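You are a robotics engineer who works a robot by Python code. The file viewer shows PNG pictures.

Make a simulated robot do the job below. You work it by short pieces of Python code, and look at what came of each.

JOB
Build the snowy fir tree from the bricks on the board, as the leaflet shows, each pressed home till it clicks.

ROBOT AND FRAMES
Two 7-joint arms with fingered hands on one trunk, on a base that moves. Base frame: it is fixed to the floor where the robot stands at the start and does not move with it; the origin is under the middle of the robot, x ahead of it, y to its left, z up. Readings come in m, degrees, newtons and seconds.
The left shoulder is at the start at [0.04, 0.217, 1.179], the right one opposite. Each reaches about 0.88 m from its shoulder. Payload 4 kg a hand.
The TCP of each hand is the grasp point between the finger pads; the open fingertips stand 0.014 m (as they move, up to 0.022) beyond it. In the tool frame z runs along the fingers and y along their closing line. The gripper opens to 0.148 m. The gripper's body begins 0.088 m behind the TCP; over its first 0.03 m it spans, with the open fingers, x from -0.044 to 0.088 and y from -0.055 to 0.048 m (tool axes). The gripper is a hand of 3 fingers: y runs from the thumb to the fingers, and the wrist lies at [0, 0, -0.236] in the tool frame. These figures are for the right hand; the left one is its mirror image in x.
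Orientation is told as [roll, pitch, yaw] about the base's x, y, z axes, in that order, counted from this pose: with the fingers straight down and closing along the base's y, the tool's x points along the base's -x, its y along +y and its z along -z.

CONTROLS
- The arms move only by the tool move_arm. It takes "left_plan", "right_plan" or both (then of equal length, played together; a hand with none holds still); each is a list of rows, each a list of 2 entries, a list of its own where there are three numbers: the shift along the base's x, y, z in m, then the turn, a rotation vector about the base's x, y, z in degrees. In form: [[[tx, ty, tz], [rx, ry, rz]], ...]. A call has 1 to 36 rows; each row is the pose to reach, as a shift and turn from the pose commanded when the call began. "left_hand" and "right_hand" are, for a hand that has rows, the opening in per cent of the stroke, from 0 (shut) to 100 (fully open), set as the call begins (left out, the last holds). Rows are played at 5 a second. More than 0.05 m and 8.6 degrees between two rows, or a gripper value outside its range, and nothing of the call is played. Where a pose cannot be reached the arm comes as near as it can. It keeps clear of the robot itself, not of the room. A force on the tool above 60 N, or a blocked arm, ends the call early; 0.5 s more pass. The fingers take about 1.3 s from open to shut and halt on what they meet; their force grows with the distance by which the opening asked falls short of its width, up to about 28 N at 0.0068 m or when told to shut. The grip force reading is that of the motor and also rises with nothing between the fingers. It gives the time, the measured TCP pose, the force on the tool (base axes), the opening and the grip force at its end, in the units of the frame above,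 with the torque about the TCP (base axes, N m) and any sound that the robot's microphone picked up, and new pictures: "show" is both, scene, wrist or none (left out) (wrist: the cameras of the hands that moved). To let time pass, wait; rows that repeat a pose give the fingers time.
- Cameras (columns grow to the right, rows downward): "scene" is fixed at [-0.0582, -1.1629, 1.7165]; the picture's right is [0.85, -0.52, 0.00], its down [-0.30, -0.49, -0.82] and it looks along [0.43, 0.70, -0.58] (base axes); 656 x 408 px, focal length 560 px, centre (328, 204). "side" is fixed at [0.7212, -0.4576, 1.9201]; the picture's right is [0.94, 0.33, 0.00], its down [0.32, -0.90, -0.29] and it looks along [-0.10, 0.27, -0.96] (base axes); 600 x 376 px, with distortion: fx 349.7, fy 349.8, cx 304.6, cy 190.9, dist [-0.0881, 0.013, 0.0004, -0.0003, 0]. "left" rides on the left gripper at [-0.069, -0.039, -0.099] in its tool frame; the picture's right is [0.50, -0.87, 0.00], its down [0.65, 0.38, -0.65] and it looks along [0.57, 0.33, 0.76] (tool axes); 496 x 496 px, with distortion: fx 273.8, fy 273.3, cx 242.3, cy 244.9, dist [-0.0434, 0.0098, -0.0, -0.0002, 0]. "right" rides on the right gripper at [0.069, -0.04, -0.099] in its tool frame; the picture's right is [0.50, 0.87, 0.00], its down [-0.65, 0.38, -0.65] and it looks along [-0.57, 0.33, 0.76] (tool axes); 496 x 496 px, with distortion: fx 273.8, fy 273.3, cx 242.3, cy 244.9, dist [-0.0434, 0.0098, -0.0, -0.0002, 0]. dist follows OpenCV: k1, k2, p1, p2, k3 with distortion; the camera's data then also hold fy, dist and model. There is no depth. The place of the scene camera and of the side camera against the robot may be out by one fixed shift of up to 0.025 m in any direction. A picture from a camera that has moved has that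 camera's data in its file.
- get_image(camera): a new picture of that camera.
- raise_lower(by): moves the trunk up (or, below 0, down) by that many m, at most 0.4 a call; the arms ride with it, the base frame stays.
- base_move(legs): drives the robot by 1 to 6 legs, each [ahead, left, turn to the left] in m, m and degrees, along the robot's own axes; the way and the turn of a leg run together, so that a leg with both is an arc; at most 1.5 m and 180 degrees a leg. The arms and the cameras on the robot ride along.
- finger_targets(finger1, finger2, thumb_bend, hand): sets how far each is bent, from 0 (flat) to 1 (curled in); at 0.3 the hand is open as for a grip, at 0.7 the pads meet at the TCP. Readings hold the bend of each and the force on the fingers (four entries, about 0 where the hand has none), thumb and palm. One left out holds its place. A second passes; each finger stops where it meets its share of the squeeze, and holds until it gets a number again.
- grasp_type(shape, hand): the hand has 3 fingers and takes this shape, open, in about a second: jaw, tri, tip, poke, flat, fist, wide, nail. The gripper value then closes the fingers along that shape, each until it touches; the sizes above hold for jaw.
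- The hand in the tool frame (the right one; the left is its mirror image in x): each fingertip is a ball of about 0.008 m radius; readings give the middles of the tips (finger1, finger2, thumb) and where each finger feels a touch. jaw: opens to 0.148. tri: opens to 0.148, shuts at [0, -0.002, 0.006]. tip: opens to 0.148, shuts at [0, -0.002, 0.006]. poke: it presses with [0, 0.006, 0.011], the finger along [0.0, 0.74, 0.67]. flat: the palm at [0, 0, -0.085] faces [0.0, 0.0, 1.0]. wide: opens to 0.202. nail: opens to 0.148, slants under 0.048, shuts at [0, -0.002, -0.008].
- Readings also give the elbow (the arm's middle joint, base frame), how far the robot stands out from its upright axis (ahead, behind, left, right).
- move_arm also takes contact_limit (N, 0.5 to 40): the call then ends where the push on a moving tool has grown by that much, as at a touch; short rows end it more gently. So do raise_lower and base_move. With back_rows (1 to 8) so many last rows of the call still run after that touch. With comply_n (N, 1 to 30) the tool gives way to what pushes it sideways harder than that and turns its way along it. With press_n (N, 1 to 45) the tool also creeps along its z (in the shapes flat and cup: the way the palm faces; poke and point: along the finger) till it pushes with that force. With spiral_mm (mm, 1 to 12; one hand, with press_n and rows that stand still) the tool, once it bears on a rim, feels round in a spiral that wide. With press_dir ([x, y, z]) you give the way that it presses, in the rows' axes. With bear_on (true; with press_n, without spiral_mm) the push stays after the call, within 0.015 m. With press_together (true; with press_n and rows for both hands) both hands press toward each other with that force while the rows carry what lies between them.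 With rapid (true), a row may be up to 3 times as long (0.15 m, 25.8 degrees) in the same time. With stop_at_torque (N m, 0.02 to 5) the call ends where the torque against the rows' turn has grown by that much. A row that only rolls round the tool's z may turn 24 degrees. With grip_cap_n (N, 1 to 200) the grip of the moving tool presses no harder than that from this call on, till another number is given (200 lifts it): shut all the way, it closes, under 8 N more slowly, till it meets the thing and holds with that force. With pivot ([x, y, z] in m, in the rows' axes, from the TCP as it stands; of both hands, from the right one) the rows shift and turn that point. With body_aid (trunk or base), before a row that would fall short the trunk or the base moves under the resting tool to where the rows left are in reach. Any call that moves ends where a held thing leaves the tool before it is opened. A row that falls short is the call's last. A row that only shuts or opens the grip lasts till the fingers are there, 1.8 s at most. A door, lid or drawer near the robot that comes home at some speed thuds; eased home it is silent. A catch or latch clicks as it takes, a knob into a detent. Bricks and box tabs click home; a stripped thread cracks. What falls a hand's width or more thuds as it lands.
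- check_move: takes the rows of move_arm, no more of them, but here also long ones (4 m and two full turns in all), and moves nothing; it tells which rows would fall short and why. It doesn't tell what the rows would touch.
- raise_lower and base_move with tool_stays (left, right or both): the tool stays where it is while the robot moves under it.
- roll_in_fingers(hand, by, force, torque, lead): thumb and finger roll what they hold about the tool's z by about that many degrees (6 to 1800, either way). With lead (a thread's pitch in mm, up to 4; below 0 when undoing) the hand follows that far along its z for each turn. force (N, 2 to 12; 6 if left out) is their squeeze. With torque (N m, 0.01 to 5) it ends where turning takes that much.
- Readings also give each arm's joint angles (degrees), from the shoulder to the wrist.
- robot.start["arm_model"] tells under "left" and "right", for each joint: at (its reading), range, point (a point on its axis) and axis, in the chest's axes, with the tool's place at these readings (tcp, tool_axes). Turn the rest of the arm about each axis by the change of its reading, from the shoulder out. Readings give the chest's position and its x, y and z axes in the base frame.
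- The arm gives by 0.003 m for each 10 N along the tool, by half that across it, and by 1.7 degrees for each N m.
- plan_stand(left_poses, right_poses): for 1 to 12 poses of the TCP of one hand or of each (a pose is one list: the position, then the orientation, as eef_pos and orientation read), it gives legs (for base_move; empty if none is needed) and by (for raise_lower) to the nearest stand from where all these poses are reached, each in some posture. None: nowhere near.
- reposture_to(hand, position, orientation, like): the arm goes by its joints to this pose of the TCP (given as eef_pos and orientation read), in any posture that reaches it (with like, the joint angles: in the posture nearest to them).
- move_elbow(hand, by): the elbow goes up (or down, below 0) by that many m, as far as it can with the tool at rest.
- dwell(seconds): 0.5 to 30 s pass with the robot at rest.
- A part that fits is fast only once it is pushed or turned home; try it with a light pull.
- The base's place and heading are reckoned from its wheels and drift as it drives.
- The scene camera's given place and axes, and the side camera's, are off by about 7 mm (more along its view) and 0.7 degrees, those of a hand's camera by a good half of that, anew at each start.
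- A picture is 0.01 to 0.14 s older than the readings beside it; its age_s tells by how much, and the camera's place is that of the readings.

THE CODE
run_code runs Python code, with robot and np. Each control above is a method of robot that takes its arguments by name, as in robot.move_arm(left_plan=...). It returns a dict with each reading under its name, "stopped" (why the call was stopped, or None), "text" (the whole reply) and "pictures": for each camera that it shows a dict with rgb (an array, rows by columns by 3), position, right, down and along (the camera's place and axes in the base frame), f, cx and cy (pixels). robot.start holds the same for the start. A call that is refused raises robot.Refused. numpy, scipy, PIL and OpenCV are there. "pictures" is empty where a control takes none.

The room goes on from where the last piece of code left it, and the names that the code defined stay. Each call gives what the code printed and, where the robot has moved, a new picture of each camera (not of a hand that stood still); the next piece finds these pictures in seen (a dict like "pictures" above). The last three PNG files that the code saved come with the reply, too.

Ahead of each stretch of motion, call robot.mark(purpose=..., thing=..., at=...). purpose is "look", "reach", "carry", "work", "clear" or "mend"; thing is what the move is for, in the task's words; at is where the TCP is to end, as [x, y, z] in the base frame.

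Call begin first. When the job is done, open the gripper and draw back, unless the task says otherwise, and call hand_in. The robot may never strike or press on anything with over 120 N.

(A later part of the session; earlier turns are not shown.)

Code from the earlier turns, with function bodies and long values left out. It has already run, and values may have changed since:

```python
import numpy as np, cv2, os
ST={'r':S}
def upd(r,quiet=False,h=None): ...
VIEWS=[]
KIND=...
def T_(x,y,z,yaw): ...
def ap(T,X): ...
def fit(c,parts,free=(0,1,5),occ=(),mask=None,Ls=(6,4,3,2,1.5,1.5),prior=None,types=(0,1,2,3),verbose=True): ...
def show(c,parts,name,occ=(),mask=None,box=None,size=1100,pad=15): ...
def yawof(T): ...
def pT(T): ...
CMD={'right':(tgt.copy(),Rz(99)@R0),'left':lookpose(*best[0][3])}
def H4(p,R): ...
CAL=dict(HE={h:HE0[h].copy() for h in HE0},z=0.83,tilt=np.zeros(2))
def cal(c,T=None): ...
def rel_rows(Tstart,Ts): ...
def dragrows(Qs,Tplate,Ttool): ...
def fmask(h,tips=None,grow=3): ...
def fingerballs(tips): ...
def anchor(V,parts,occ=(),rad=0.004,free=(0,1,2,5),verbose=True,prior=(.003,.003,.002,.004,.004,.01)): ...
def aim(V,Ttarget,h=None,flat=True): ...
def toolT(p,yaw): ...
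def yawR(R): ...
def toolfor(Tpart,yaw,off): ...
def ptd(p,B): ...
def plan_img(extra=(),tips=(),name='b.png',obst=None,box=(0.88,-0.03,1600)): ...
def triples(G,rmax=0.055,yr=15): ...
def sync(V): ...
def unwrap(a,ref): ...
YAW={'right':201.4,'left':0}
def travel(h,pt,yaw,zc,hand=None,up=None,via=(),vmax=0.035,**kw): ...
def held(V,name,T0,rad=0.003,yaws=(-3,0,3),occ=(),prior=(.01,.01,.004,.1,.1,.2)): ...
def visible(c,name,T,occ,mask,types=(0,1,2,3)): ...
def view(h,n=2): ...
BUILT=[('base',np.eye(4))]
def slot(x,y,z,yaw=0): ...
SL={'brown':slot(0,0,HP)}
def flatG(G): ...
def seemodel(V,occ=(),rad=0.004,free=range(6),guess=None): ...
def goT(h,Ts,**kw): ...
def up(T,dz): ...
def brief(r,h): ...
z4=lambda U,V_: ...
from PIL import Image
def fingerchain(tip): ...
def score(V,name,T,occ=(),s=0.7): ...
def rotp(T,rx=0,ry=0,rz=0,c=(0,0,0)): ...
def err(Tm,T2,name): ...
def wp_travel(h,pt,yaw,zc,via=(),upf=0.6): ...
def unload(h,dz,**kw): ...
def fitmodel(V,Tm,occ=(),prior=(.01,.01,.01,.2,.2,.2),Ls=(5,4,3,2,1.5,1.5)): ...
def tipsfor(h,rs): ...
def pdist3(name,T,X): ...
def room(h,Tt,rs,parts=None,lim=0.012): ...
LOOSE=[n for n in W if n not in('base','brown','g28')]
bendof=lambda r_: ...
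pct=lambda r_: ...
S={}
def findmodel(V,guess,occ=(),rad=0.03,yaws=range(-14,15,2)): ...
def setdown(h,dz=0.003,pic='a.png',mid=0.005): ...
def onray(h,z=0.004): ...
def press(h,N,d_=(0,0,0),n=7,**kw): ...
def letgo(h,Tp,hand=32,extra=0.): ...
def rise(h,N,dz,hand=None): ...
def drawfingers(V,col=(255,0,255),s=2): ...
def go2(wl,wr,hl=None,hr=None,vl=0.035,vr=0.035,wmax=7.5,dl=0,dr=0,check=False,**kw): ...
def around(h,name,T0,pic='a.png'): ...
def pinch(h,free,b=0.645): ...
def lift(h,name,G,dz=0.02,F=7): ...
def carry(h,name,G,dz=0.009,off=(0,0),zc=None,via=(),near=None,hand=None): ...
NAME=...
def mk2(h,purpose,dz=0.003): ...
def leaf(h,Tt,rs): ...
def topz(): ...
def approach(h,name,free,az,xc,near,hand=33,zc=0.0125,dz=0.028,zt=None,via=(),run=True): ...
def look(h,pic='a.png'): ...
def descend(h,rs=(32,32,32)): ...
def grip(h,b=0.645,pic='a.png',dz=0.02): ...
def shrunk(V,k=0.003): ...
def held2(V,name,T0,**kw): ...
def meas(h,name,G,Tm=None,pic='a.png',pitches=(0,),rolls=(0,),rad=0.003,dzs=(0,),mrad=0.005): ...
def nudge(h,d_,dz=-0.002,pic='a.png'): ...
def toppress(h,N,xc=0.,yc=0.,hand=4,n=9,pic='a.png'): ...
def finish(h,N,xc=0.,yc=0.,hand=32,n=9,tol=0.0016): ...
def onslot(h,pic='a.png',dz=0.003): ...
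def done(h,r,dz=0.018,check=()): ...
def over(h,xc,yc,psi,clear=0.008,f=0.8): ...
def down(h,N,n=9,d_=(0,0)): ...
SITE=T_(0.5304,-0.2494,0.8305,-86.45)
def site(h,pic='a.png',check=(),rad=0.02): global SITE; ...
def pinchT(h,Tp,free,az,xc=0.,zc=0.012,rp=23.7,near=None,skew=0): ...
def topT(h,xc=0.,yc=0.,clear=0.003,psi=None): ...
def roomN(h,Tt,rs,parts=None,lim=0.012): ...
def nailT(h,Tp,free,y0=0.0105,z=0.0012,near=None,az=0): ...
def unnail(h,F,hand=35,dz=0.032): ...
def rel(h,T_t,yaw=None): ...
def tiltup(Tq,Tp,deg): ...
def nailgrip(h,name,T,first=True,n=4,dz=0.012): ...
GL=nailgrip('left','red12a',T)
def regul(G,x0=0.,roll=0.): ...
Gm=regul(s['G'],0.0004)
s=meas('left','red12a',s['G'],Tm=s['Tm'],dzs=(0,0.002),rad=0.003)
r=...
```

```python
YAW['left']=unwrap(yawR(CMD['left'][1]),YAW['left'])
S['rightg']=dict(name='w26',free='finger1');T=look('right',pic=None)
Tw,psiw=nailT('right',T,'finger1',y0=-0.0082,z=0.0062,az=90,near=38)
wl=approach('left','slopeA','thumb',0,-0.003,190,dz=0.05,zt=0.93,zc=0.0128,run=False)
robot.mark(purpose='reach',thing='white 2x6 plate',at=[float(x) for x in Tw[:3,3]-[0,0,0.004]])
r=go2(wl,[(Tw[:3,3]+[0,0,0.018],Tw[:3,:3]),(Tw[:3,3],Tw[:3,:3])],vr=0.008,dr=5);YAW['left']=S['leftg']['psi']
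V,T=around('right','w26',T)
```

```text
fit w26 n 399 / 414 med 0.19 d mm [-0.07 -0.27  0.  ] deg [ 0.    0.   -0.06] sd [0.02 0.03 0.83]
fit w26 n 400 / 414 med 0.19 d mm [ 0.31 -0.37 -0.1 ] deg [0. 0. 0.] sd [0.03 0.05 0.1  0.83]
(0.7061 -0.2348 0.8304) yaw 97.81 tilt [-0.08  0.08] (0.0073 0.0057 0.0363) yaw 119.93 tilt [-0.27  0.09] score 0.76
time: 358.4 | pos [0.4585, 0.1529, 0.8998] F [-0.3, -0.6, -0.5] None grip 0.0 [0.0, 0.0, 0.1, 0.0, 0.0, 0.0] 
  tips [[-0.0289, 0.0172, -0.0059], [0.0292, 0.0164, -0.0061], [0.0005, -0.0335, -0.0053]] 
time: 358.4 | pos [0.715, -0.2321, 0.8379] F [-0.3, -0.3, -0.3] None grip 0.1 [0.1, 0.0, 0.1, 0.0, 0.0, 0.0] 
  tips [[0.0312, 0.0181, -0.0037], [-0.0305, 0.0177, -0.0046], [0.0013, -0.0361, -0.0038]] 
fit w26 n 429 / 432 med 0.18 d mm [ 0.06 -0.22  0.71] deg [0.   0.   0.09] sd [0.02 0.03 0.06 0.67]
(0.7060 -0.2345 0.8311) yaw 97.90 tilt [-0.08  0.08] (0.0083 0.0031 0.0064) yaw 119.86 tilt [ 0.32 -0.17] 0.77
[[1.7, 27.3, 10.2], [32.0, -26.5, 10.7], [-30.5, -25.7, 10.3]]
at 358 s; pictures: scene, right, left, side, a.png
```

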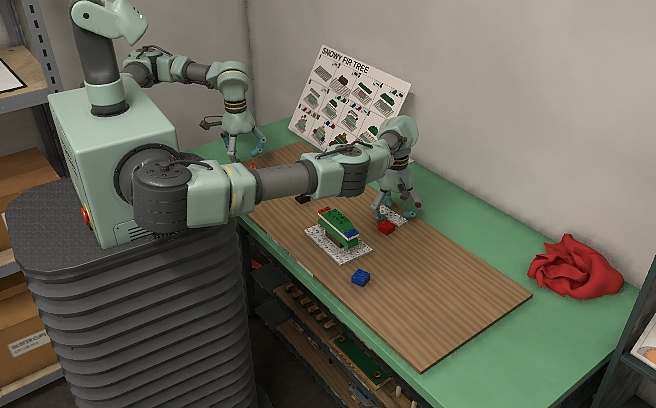

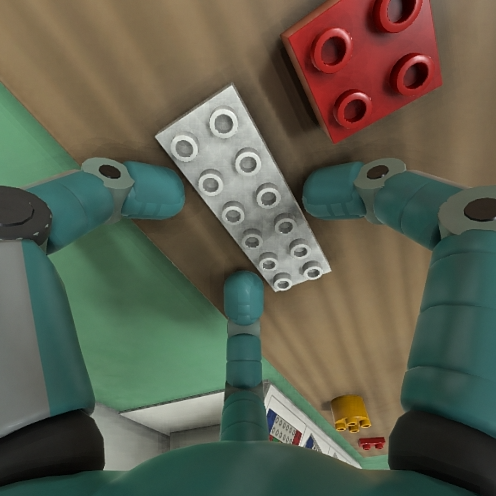

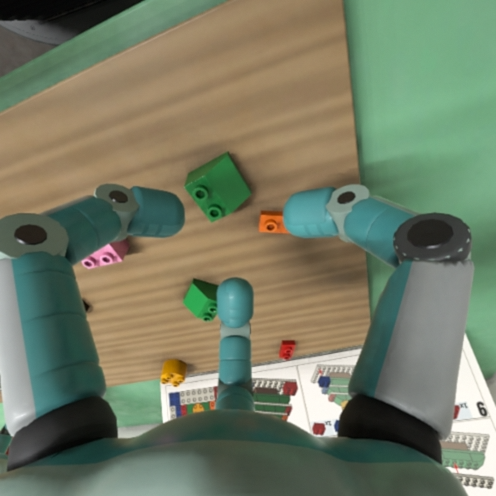

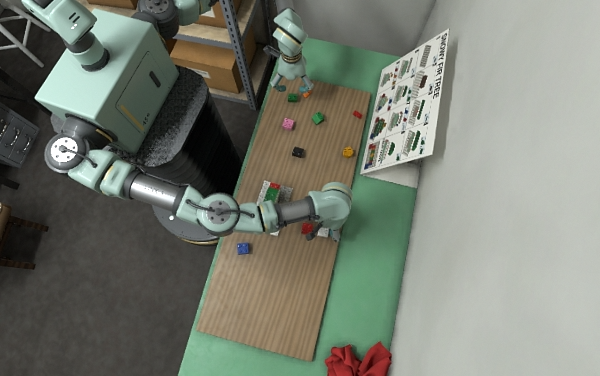

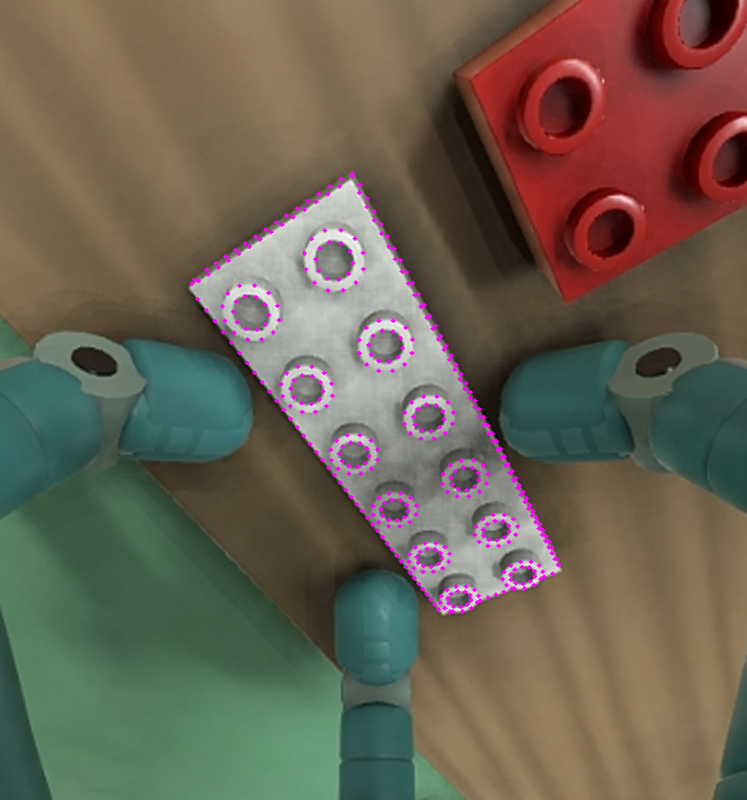

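```python
r=robot.move_arm(right_plan=[[[0,0,-0.001],[0,0,0]],[[0,0,-0.002],[0,0,0]]]+[[[0,0,-0.003],[0,0,0]]]*4,right_hand=33,press_n=3);upd(r,True);brief(r,'right')
V,T=around('right','w26',T,pic=None)
G=nailgrip('right','w26',T,first=False,n=3,dz=0.02)
```

```text
time: 360.1 | pos [0.7153, -0.2321, 0.8328] F [0.0, -0.2, 3.1] [0.14, -0.15, 2.52] grip 0.1 [0.9, 1.2, 0.0, 0.1, 1.0, 0.0] 
  tips [[0.0289, 0.0174, -0.0076], [-0.0289, 0.0166, -0.0079], [0.0, -0.0331, -0.0081]] [[0.0248, 0.0164, 0.001], [-0.0227, 0.0195, 0.0001], [-0.0018, -0.0285, 0.0004]]
fit w26 n 406 / 416 med 0.15 d mm [ 0.63 -0.42  0.1 ] deg [0.   0.   0.19] sd [0.02 0.03 0.06 0.64]
(0.7092 -0.2358 0.8312) yaw 98.09 tilt [-0.08  0.08] (0.0073 0.0026 0.0015) yaw 119.75 tilt [ 0.23 -0.18] 0.8
[[2.2, 26.1, 9.1], [30.1, -24.5, 9.2], [-27.3, -24.0, 9.7]]
time: 361.4 | pos [0.7142, -0.2316, 0.8323] F [1.2, 1.4, 2.0] [-0.1, 0.57, 2.74] grip 5.3 [2.9, 2.4, 0.0, 0.0, 0.3, 0.0] 
  tips [[0.0262, 0.0148, -0.008], [-0.0206, 0.0108, -0.0086], [-0.0004, -0.0324, -0.0065]] [[0.0213, 0.0128, -0.0038], [-0.015, 0.0135, -0.003], None]
[np.float64(0.8)]
w26 (0.7061 -0.2376 0.8301) yaw 99.04 tilt [-0.1  -0.11] | in tool (0.0089 0.0012 0.0019) yaw 118.61 tilt [ 0.5  -0.22]
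tips on part [[3.8, 21.7, 10.0], [22.7, -21.3, 10.2], [-24.9, -24.3, 8.5]]
time: 362.8 | pos [0.7145, -0.2334, 0.8517] F [0.6, -0.2, 0.7] None grip 4.6 [3.8, 2.9, 0.0, 0.0, 0.7, 0.0] 
  tips [[0.0257, 0.0144, -0.0091], [-0.0194, 0.0088, -0.0093], [-0.0003, -0.0283, -0.0091]] [[0.0199, 0.0141, -0.0025], [-0.0128, 0.0097, -0.0025], [0.0046, -0.0242, -0.0019]]
[np.float64(0.74), np.float64(0.74), np.float64(0.74), np.float64(0.74), np.float64(0.74)]
w26 (0.7087 -0.2379 0.8483) yaw 99.94 tilt [-2.71 -1.13] | in tool (0.0089 0.0009 0.0030) yaw 117.88 tilt [3.07 0.53]
tips on part [[4.3, 20.5, 13.1], [20.4, -21.9, 10.8], [-21.3, -22.4, 11.3]]
at 363 s; pictures: scene, right, side, a.png
```

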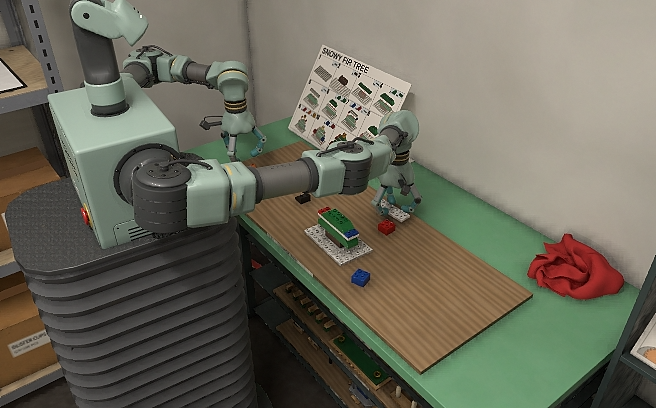

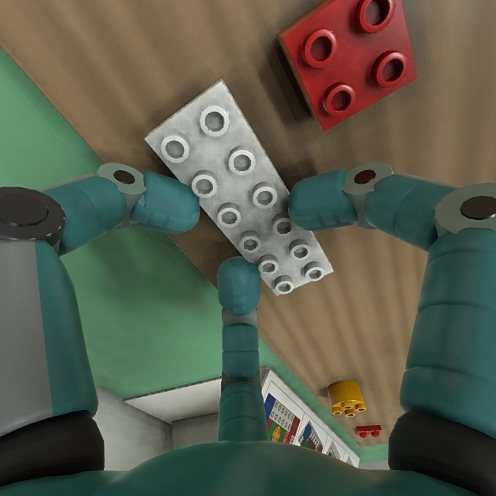

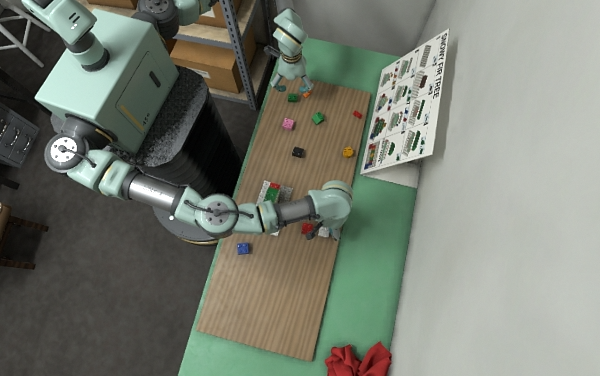

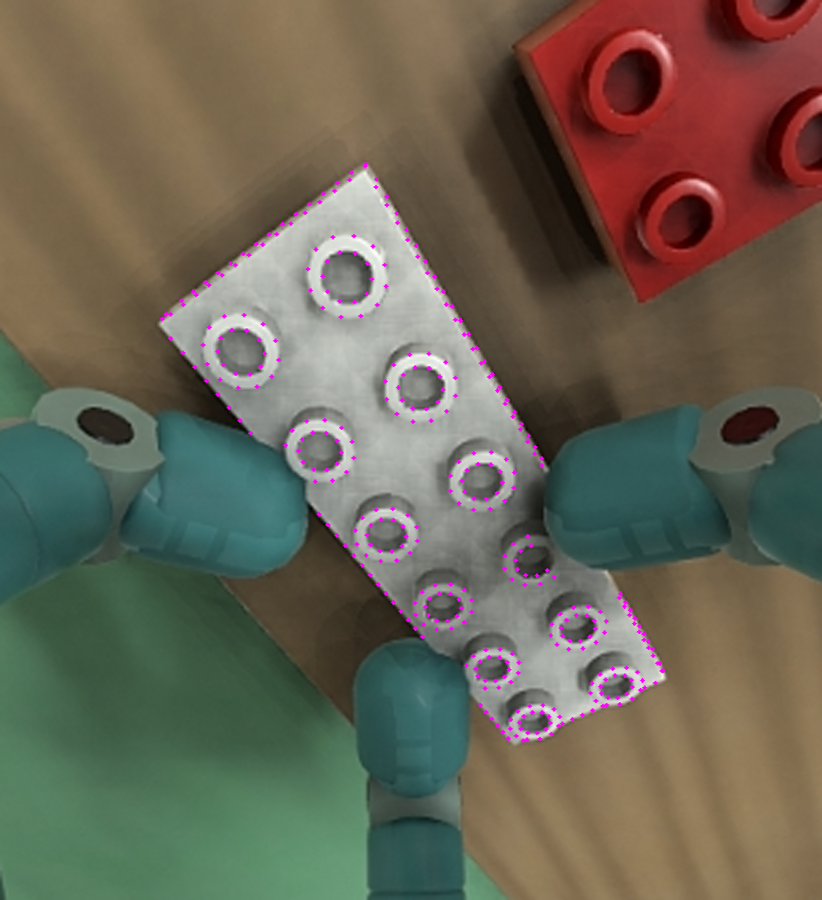

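```python
import inspect
print(np.round(G,4)); print(CMD); print(YAW); print(np.round(SITE,4))
for k,v in SL.items(): print(k,np.round(v[:3,3]*1000,1),round(yawof(v)),KIND[k])
print(BUILT and [n for n,t in BUILT],LOOSE)
```

```text
[[-0.4676  0.8823  0.0535  0.0089]
 [ 0.8838  0.4678  0.0093  0.0009]
 [-0.0168  0.0517 -0.9985  0.003 ]
 [ 0.      0.      0.      1.    ]]
{'right': (array([ 0.7163, -0.2331,  0.8513]), array([[-0.7899, -0.6133, -0.0006],
       [-0.6132,  0.7899, -0.0058],
       [ 0.0041, -0.0042, -1.    ]])), 'left': (array([0.457 , 0.1521, 0.8984]), array([[ 0.9614,  0.275 ,  0.    ],
       [ 0.275 , -0.9614,  0.    ],
       [ 0.    ,  0.    , -1.    ]]))}
{'right': np.float64(37.87243419497497), 'left': np.float64(195.96208762671597)}
[[ 0.0504  0.9987  0.      0.5297]
 [-0.9987  0.0504 -0.     -0.2524]
 [-0.      0.      1.      0.8305]
 [ 0.      0.      0.      1.    ]]
brown [0.  0.  6.4] 0 ('b', 4, 2)
g28 [ 0.   0.  25.6] 0 ('p', 8, 2)
g24 [ 0.  0. 32.] 0 ('b', 4, 2)
w28 [ 0.   0.  51.2] 0 ('p', 8, 2)
g22 [ 0.   0.  57.6] 0 ('b', 2, 2)
w26 [ 0.   0.  76.8] 0 ('p', 6, 2)
yellow [  0.    0.  102.4] 0 ('r', 2, 2)
red22 [-64.  -32.    6.4] 0 ('b', 2, 2)
blue22 [ 64.  -32.    6.4] 0 ('b', 2, 2)
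slopeF [-48.   0.  32.] 180 ('s', 2, 2)
slopeB [48.  0. 32.] 0 ('s', 2, 2)
slopeD [32.   0.  57.6] 0 ('s', 2, 2)
slopeE [-32.    0.   57.6] 180 ('s', 2, 2)
slopeA [-16.    0.   83.2] 180 ('s', 2, 2)
slopeC [16.   0.  83.2] 0 ('s', 2, 2)
blue12 [56.   0.  57.6] 0 ('p', 1, 2)
red12a [-56.    0.   57.6] 180 ('p', 1, 2)
orange [-40.    0.   83.2] 180 ('p', 1, 2)
red12b [40.   0.  83.2] 0 ('p', 1, 2)
['base', 'brown', 'g28', 'slopeF', 'g24', 'slopeB', 'w28', 'slopeE', 'g22', 'slopeD', 'blue12', 'red12a'] ['red22', 'blue22', 'w26', 'orange', 'slopeA', 'red12b', 'slopeC', 'pink', 'black', 'yellow']
at 363 s; pictures: none, as the robot has not moved
```

```python
h='right'
V=view(h);T,G1=held2(V,'w26',V['Tt']@G,rolls=(-6,0,6),dzs=(0,),rad=0.003,yaws=(0,));sync(V)
show(V,[('w26',T)],'a.png',mask=V['mask'],pad=80,size=900)
Gf=G1@T_(0,0,0,180)
Tt=SITE@T_(0,0,0.010,0)@SL['w26']@np.linalg.inv(Gf)
print(pT(Tt),yawR(Tt[:3,:3]),topz())
print(ST['r']['right_finger forces'],ST['r']['right_fingertips'])
print((ap(np.linalg.inv(Gf),np.array(ST['r'][h+'_fingertips']))*1e3).round(1).tolist())
Image.fromarray(robot.get_image(camera='scene')['pictures']['scene']['rgb']).save('b.png')
```

```text
[np.float64(0.74), np.float64(0.74), np.float64(0.74)]
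w26 (0.7087 -0.2379 0.8483) yaw 99.94 tilt [-2.73 -1.13] | in tool (0.0089 0.0009 0.0030) yaw 117.89 tilt [3.08 0.54]
tips on part [[4.3, 20.5, 13.1], [20.4, -21.9, 10.8], [-21.3, -22.4, 11.3]]
(0.5379 -0.2486 0.9198) yaw -149.19 tilt [-2.92 -1.11] 30.8144452912278 0.9113
[3.8, 2.9, 0.0, 0.0, 0.7, 0.0] [[0.0257, 0.0144, -0.0091], [-0.0194, 0.0088, -0.0093], [-0.0003, -0.0283, -0.0091]]
[[-4.3, -20.5, 13.1], [-20.4, 21.9, 10.8], [21.3, 22.4, 11.3]]
at 363 s; pictures: a.png, b.png
```

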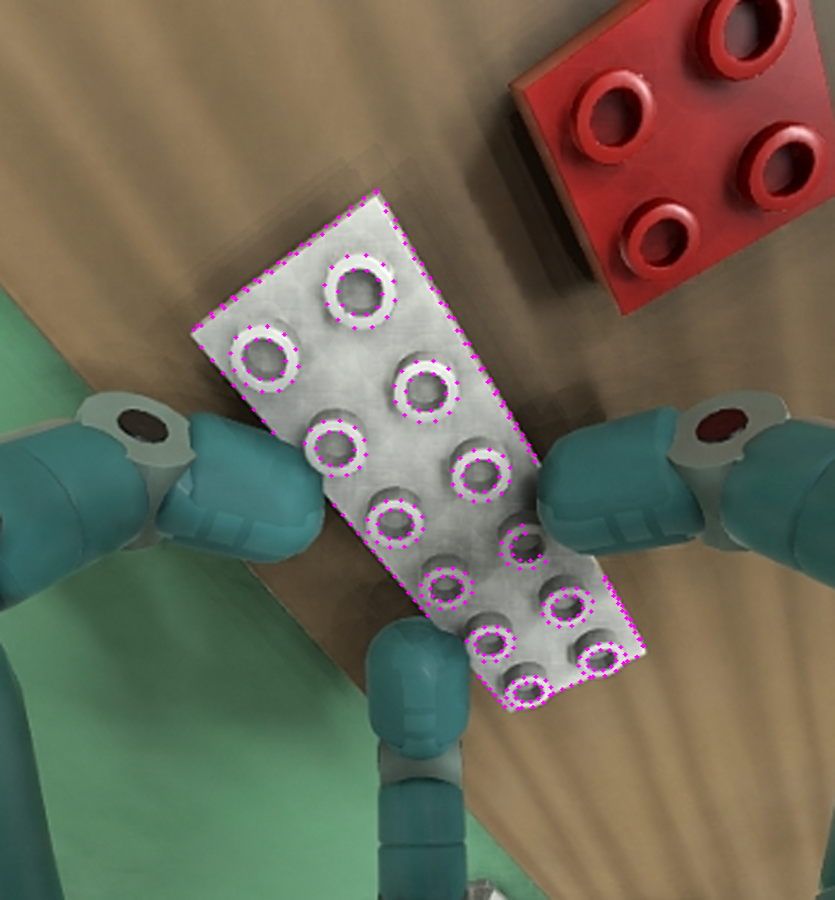

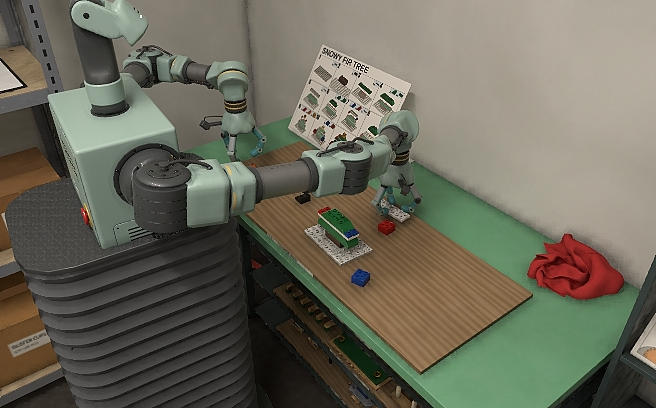

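```python
G=Gf
r=carry('right','w26',G,dz=0.010)
s=meas('right','w26',G,rolls=(-8,0,8),dzs=(0,-0.004),rad=0.007)
```

```text
10 rows, yaw 38 -> 31 zc 0.928 every row is in reach
time: 365.9 | pos [0.5362, -0.248, 0.9195] F [0.3, -0.6, -0.5] None grip 5.2 [3.7, 2.9, 0.1, 0.0, 0.6, 0.0] 
  tips [[0.0257, 0.0144, -0.0091], [-0.0194, 0.0088, -0.0093], [-0.0003, -0.0283, -0.0091]] [[0.0198, 0.0137, -0.0021], [-0.013, 0.01, -0.0023], [0.0054, -0.0252, -0.0025]]
fit base n 994 / 1021 med 0.21 d mm [-0.3   0.26  0.17] deg [-0.18  0.15 -0.  ] sd [0.02 0.02 0.08 0.57 0.64 0.39]
model (0.5309 -0.2534 0.8307) yaw -87.12 tilt [0.15 0.18]
[np.float64(0.7), np.float64(0.7), np.float64(0.7), np.float64(0.69), np.float64(0.69)]
w26 (0.5291 -0.2538 0.9172) yaw -87.35 tilt [ 0.3  -0.32] | in tool (0.0088 0.0008 0.0031) yaw -62.20 tilt [3.22 0.43]
tips on part [[-4.4, -20.6, 13.2], [-20.4, 21.9, 10.8], [21.3, 22.3, 11.4]]
off slot (0.0005 -0.0020 0.0097) yaw -0.23 tilt [0.51 0.12]
at 366 s; pictures: scene, right, side, a.png
```

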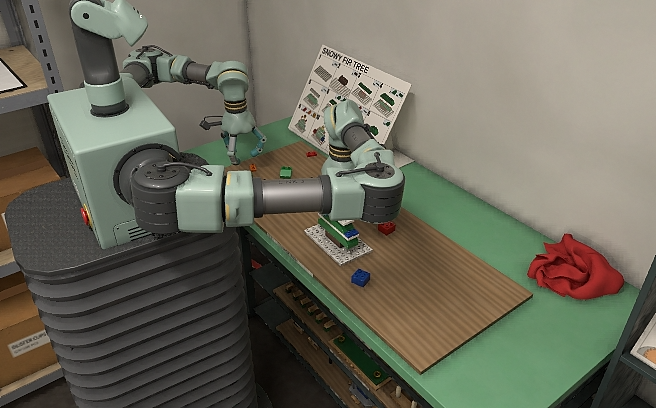

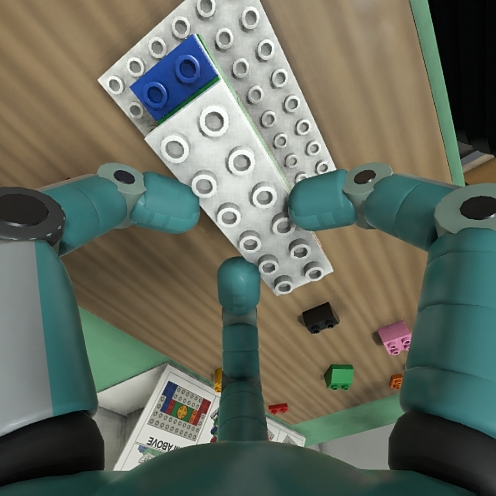

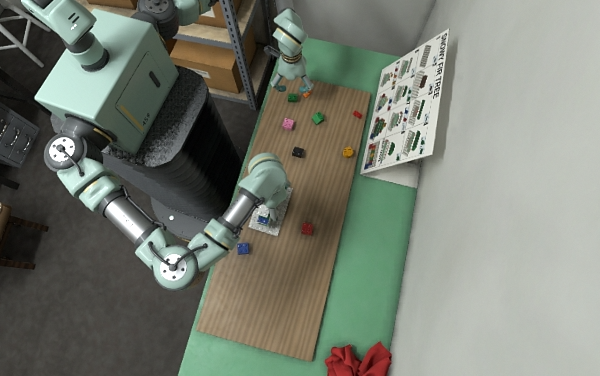

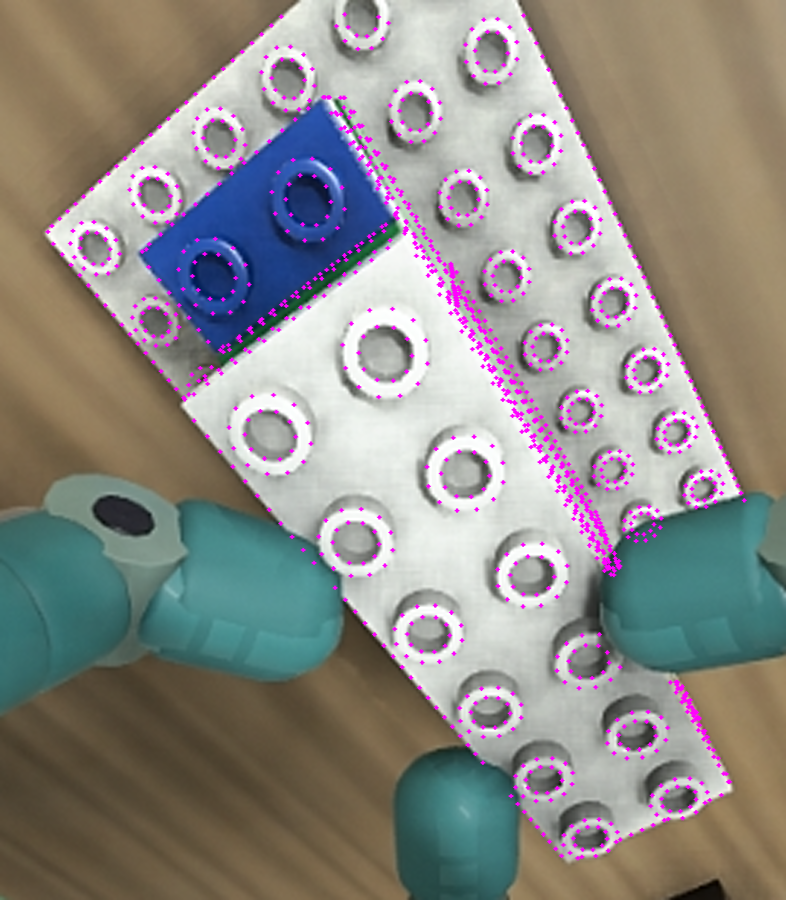

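```python
mk2('right','carry');s=setdown('right',dz=0.0025)
```

```text
time: 367.0 | pos [0.5386, -0.2478, 0.9141] F [-0.2, 0.5, 1.7] None grip 5.6 [4.7, 3.0, 0.0, 0.1, 1.3, 0.0] 
  tips [[0.0257, 0.0144, -0.0091], [-0.0194, 0.0088, -0.0093], [-0.0003, -0.0283, -0.0091]] [[0.0201, 0.014, -0.0017], [-0.0129, 0.0094, -0.0021], [0.0058, -0.024, -0.0021]]
fit base n 1014 / 1049 med 0.27 d mm [-0.63  0.21  0.19] deg [0.05 0.03 0.02] sd [0.02 0.02 0.08 0.57 0.59 0.39]
model (0.5309 -0.2508 0.8309) yaw -87.10 tilt [0.19 0.13]
[np.float64(0.73)]
w26 (0.5311 -0.2507 0.9116) yaw -87.14 tilt [-0.37  0.01] | in tool (0.0088 0.0010 0.0030) yaw -62.31 tilt [3.29 0.54]
tips on part [[-4.3, -20.5, 13.2], [-20.3, 22.0, 10.7], [21.4, 22.3, 11.3]]
off slot (0.0001 -0.0001 0.0040) yaw -0.04 tilt [ 0.1  -0.56]
at 367 s; pictures: scene, right, side, a.png
```

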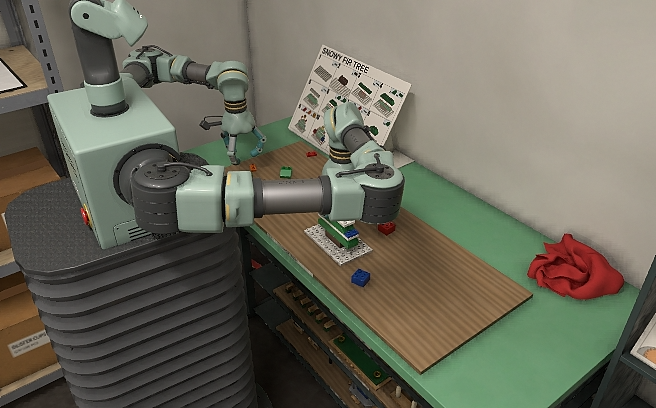

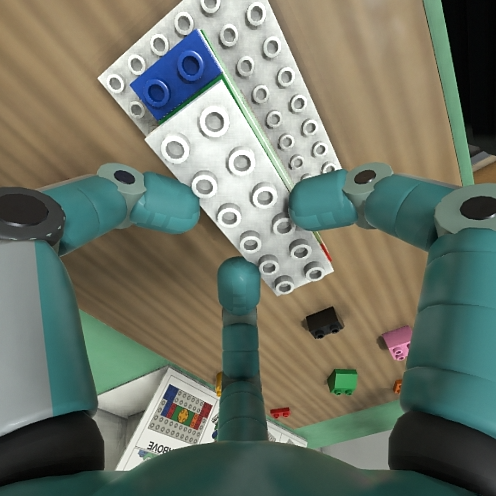

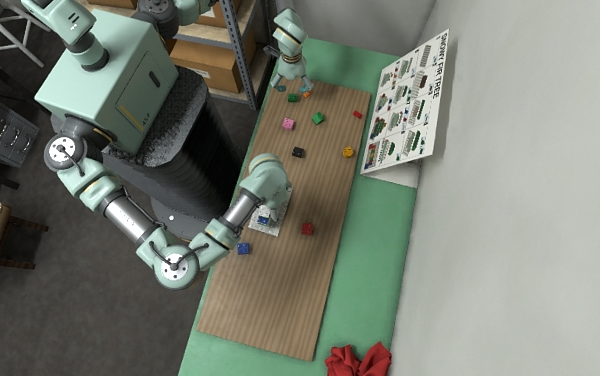

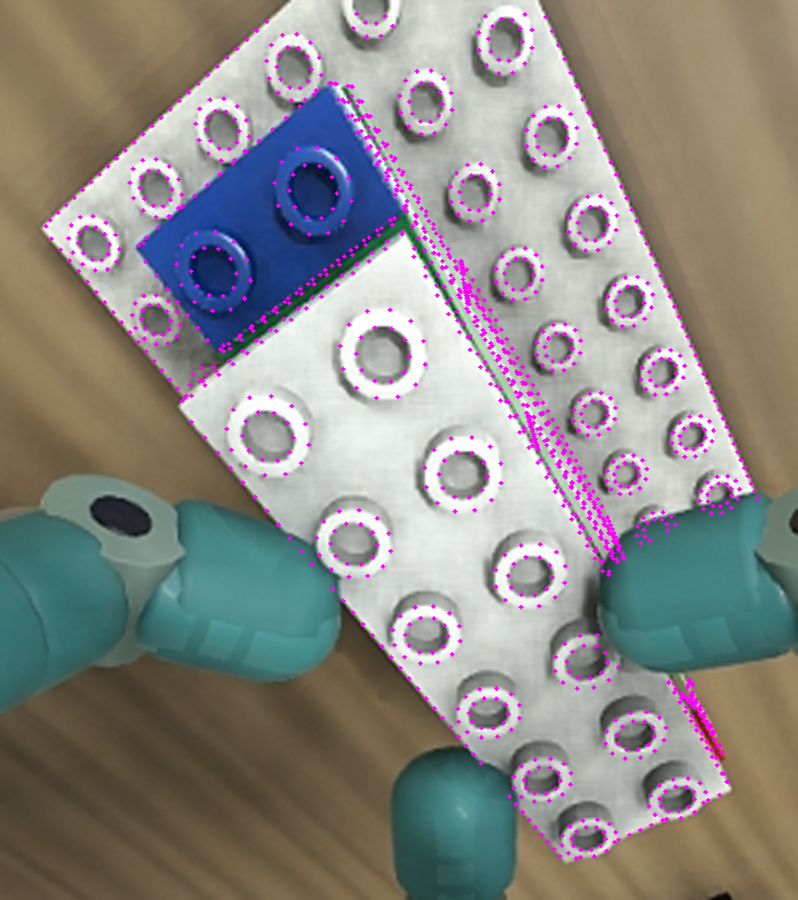

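```python
h='right'
robot.mark(purpose='work',thing=NAME['w26'],at=[float(x) for x in CMD[h][0]])
r=robot.move_arm(right_plan=[[[0,0,0],[0,0,0]]]*3,right_hand=39,grip_cap_n=200);upd(r,True);brief(r,h)
s=onslot(h)
print(YAW, yawof(s['Tm']))
```

```text
time: 368.4 | pos [0.5383, -0.248, 0.9115] F [-0.6, 0.1, 0.4] [0.0, 0.26, 1.33] grip 0.1 [0.0, 0.1, 0.0, 0.0, 0.1, 0.0] 
  tips [[0.0318, 0.0192, -0.0014], [-0.0317, 0.0193, -0.0024], [0.0, -0.037, -0.0021]] 
fit base n 1110 / 1158 med 0.27 d mm [-0.49  0.35  0.36] deg [ 0.04 -0.09 -0.15] sd [0.02 0.02 0.08 0.58 0.55 0.35]
model (0.5319 -0.2517 0.8312) yaw -87.24 tilt [0.09 0.09]
[np.float64(0.74)]
w26 (0.5320 -0.2517 0.9116) yaw -87.28 tilt [-1.37  0.18] | in tool (0.0085 0.0015 0.0015) yaw -62.32 tilt [4.09 1.23]
tips on part [[-4.9, -28.6, 4.9], [-34.5, 27.5, 1.4], [30.1, 25.6, 2.2]]
off slot (0.0001 0.0000 0.0036) yaw -0.04 tilt [-0.16 -1.46]
{'right': np.float64(30.8144452912278), 'left': np.float64(195.96208762671597)} -87.2435598150322
at 368 s; pictures: scene, right, side, a.png
```

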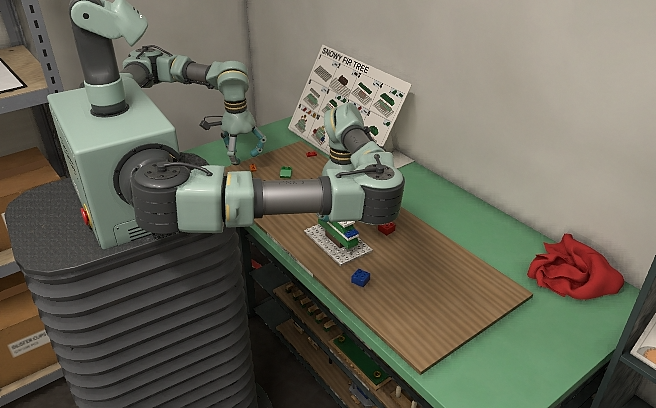

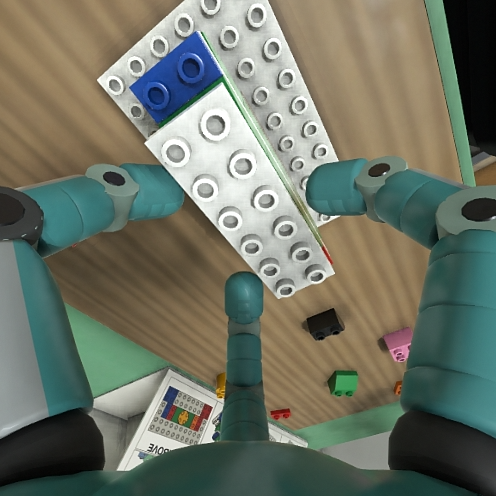

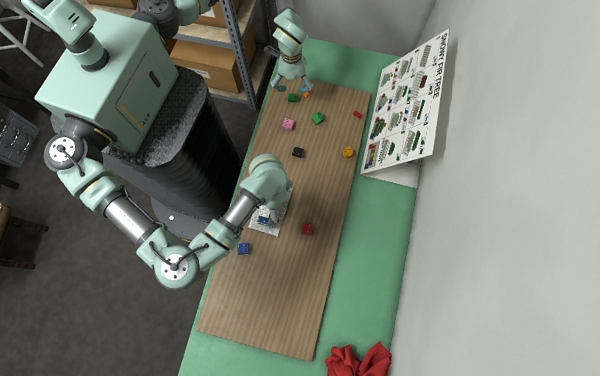

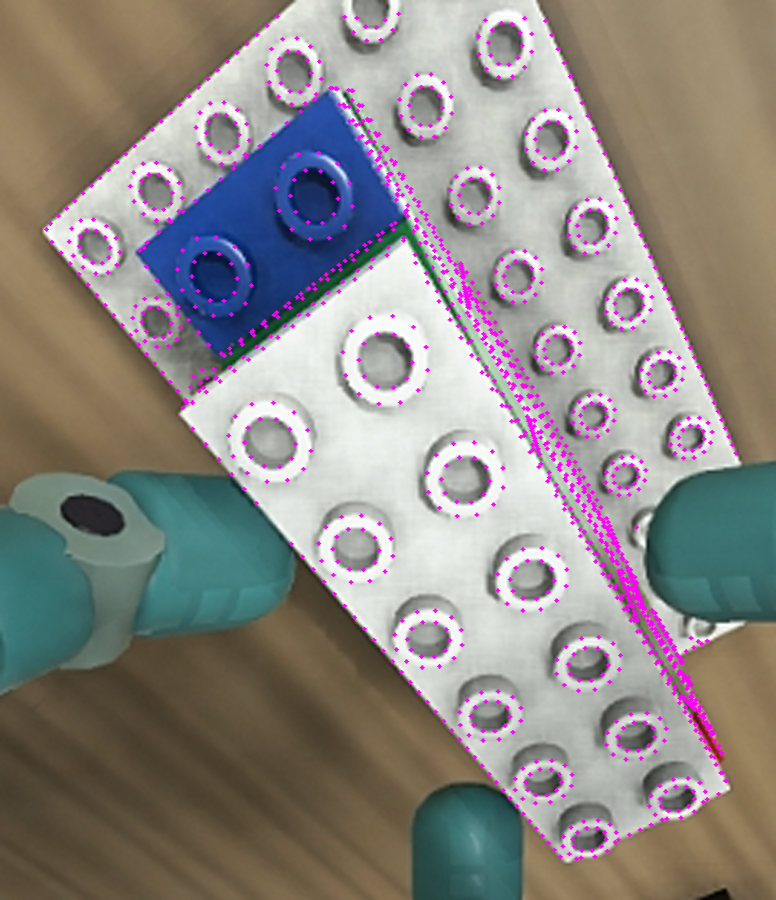

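```python
h='right'
r=over(h,-0.002,0,2.8)
assert max(r[h+'_finger forces'])<0.8
r=robot.finger_targets(finger1=0.685,finger2=0.685,thumb_bend=0.685,hand=h);upd(r,True);brief(r,h)
s=onslot(h)
```

```text
time: 370.6 | pos [0.5316, -0.2494, 0.9439] F [-0.1, -0.4, -0.9] None grip 0.3 [0.1, 0.1, 0.1, 0.0, 0.0, 0.0] 
  tips [[0.0318, 0.0192, -0.0014], [-0.0317, 0.0193, -0.0024], [0.0, -0.037, -0.0021]] 
time: 371.7 | pos [0.5313, -0.2492, 0.944] F [0.6, 0.0, 0.0] [-0.18, -0.11, 0.22] grip 0.0 [0.0, 0.0, 0.0, 0.0, 0.0, 0.0] 
  tips [[0.0117, 0.0074, 0.0062], [-0.0121, 0.0069, 0.0063], [-0.0004, -0.0123, 0.0057]] 
fit base n 1200 / 1323 med 0.22 d mm [ 0.2   0.45 -0.38] deg [0.02 0.22 0.09] sd [0.03 0.02 0.09 0.72 0.73 0.42]
model (0.5301 -0.2500 0.8308) yaw -87.16 tilt [0.32 0.07]
[np.float64(0.68)]
w26 (0.5304 -0.2500 0.9113) yaw -87.19 tilt [-1.78  0.29] | in tool (-0.0010 -0.0033 0.0331) yaw -89.47 tilt [1.77 0.21]
tips on part [[-10.5, -12.0, 27.3], [-10.2, 11.8, 26.4], [9.1, 0.3, 27.3]]
off slot (0.0001 -0.0002 0.0037) yaw -0.04 tilt [-0.33 -2.08]
at 372 s; pictures: scene, right, side, a.png
```

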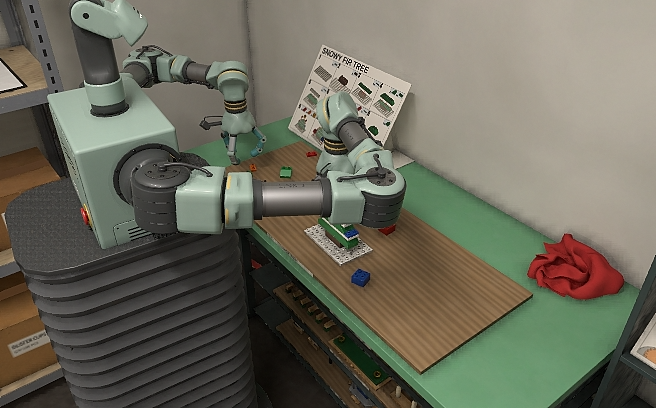

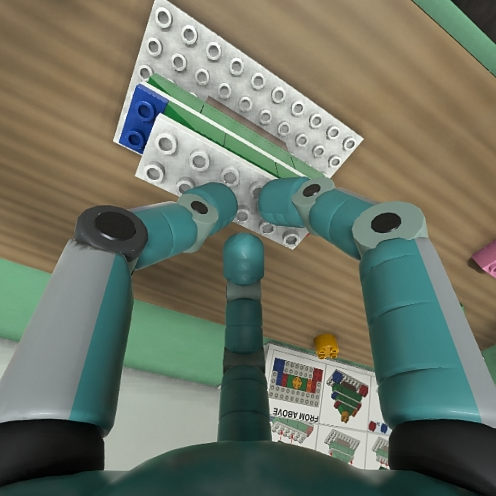

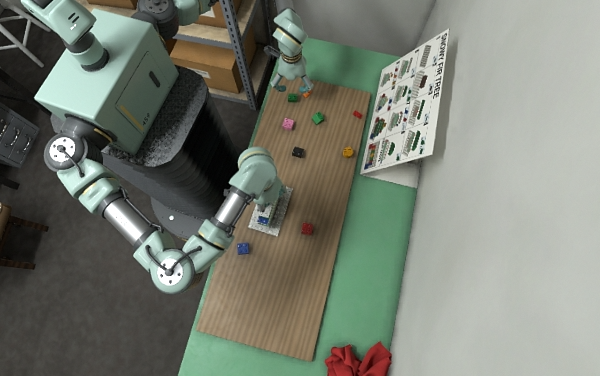

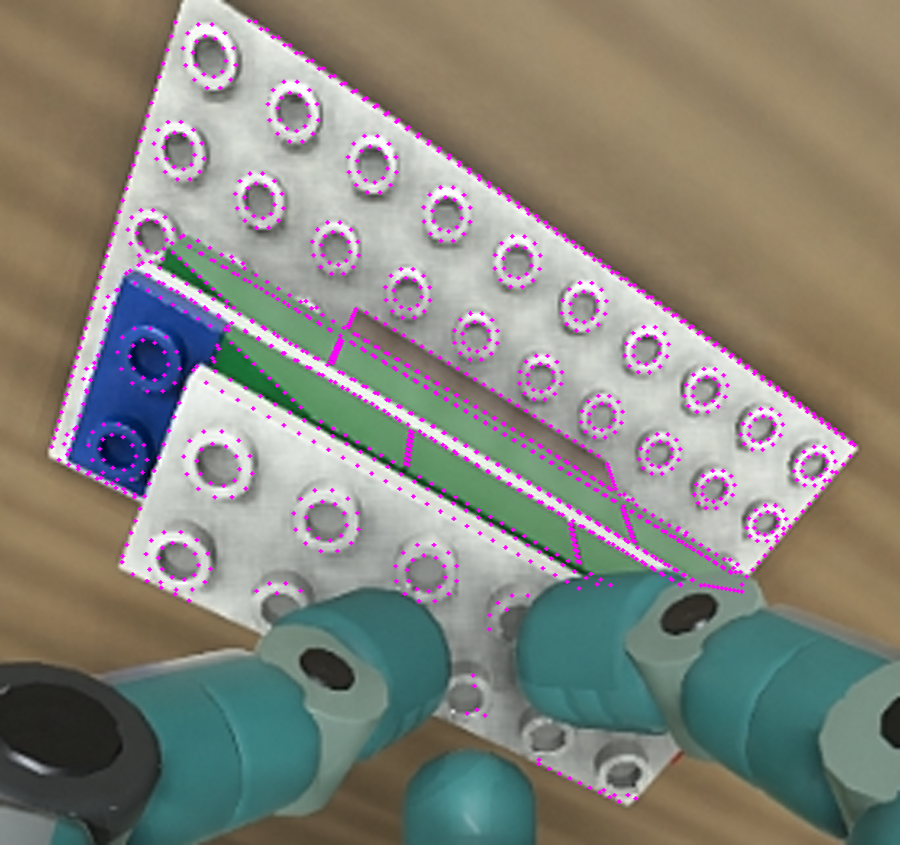

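```python
h='right'
r=down(h,29,n=9,d_=(0.001,0))
print(r['text'][:300])
```

```text
time: 374.2 | heard: click | pos [0.5304, -0.2487, 0.9339] F [-0.8, -0.7, 27.8] [-0.86, -2.11, 22.89] grip 13.7 [15.7, 2.1, 0.0, 0.1, 10.3, 0.1] 
  tips [[0.0088, 0.004, 0.0052], [-0.009, 0.0045, 0.0053], [0.0002, -0.0108, 0.0051]] [[0.0072, 0.0043, 0.0143], [-0.0062, 0.0059, 0.0144], [-0.0021, -0.0124, 0.0144]]
time: 374.2
left_eef_pos: [0.4587, 0.1532, 0.8982]
left_orientation: [0.2, 0.2, -164.0]
left_force: [-0.1, 0.2, 1.0]
left_mean force: [0.02, -0.1, -0.08]
left_ft_torque: [-0.01, 0.0, 0.04]
left_width: 0.0519
left_grip_force: 0.0
left_shape: nail
left_bend: [0.59, 0.59, 0.47]
left_finger forces: [0.1
at 374 s; pictures: scene, right, side
```

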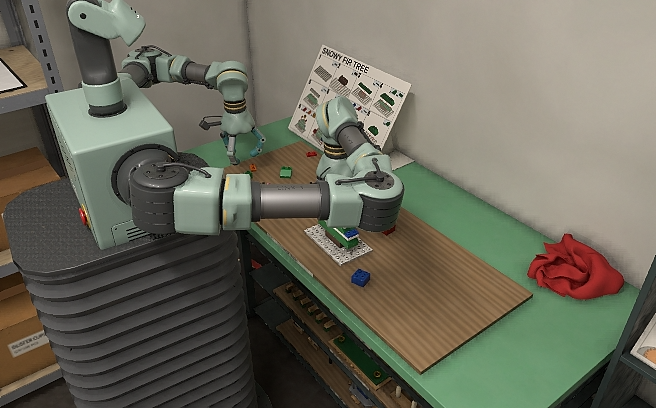

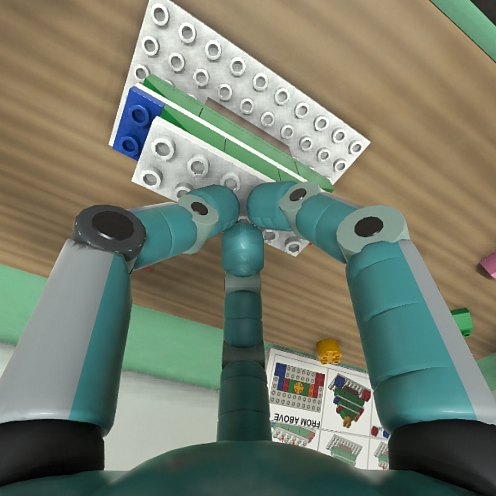

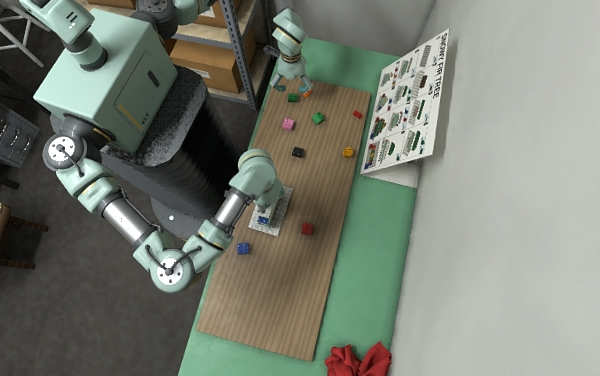

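```python
h='right'
print(done(h,r));YAW[h]=unwrap(yawR(CMD[h][1]),YAW[h])
V=cal(VIEWS[-1]);Tm=seemodel(V)
oc=[(k,Tm@t) for k,t in BUILT if k!='w26']
Dm,M=fit(V,[('w26',Tm@SL['w26'])],mask=V['mask'],occ=oc,free=(2,3,4),Ls=(3,2,1.5),verbose=True)
print(pT(np.linalg.inv(Tm@SL['w26'])@Dm@Tm@SL['w26']))
```

```text
time: 375.5 | stopped in row 4 (right hand): the held thing left the tool; the commanded pose is now the measured one | pos [0.5312, -0.2494, 0.9425] F [0.7, 0.2, 0.6] None grip 0.1 [0.1, 0.1, 0.1, 0.0, 0.0, 0.0] 
  tips [[0.011, 0.0055, 0.0069], [-0.01, 0.0049, 0.0061], [0.0002, -0.012, 0.0056]] 
fit base n 1388 / 1481 med 0.23 d mm [-0.24  0.32  0.34] deg [-0.01  0.29 -0.07] sd [0.03 0.02 0.08 0.49 0.64 0.4 ]
model (0.5317 -0.2508 0.8308) yaw -87.19 tilt [0.29 0.01]
score 0.78
w26 dz mm -0.20 score 0.63
True
fit base n 1388 / 1481 med 0.23 d mm [-0.2  -0.2   0.34] deg [-0.01  0.29  0.  ] sd [0.03 0.02 0.08 0.49 0.64 0.4 ]
model (0.5317 -0.2508 0.8308) yaw -87.19 tilt [0.29 0.01]
fit w26 n 180 / 181 med 0.20 d mm [ 0.    0.   -0.04] deg [ 0.01 -1.16  0.  ] sd [0.11 2.47 5.57]
(0.0000 0.0000 -0.0000) yaw -0.00 tilt [-0.04 -1.16]
at 376 s; pictures: scene, right, side, a.png
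```

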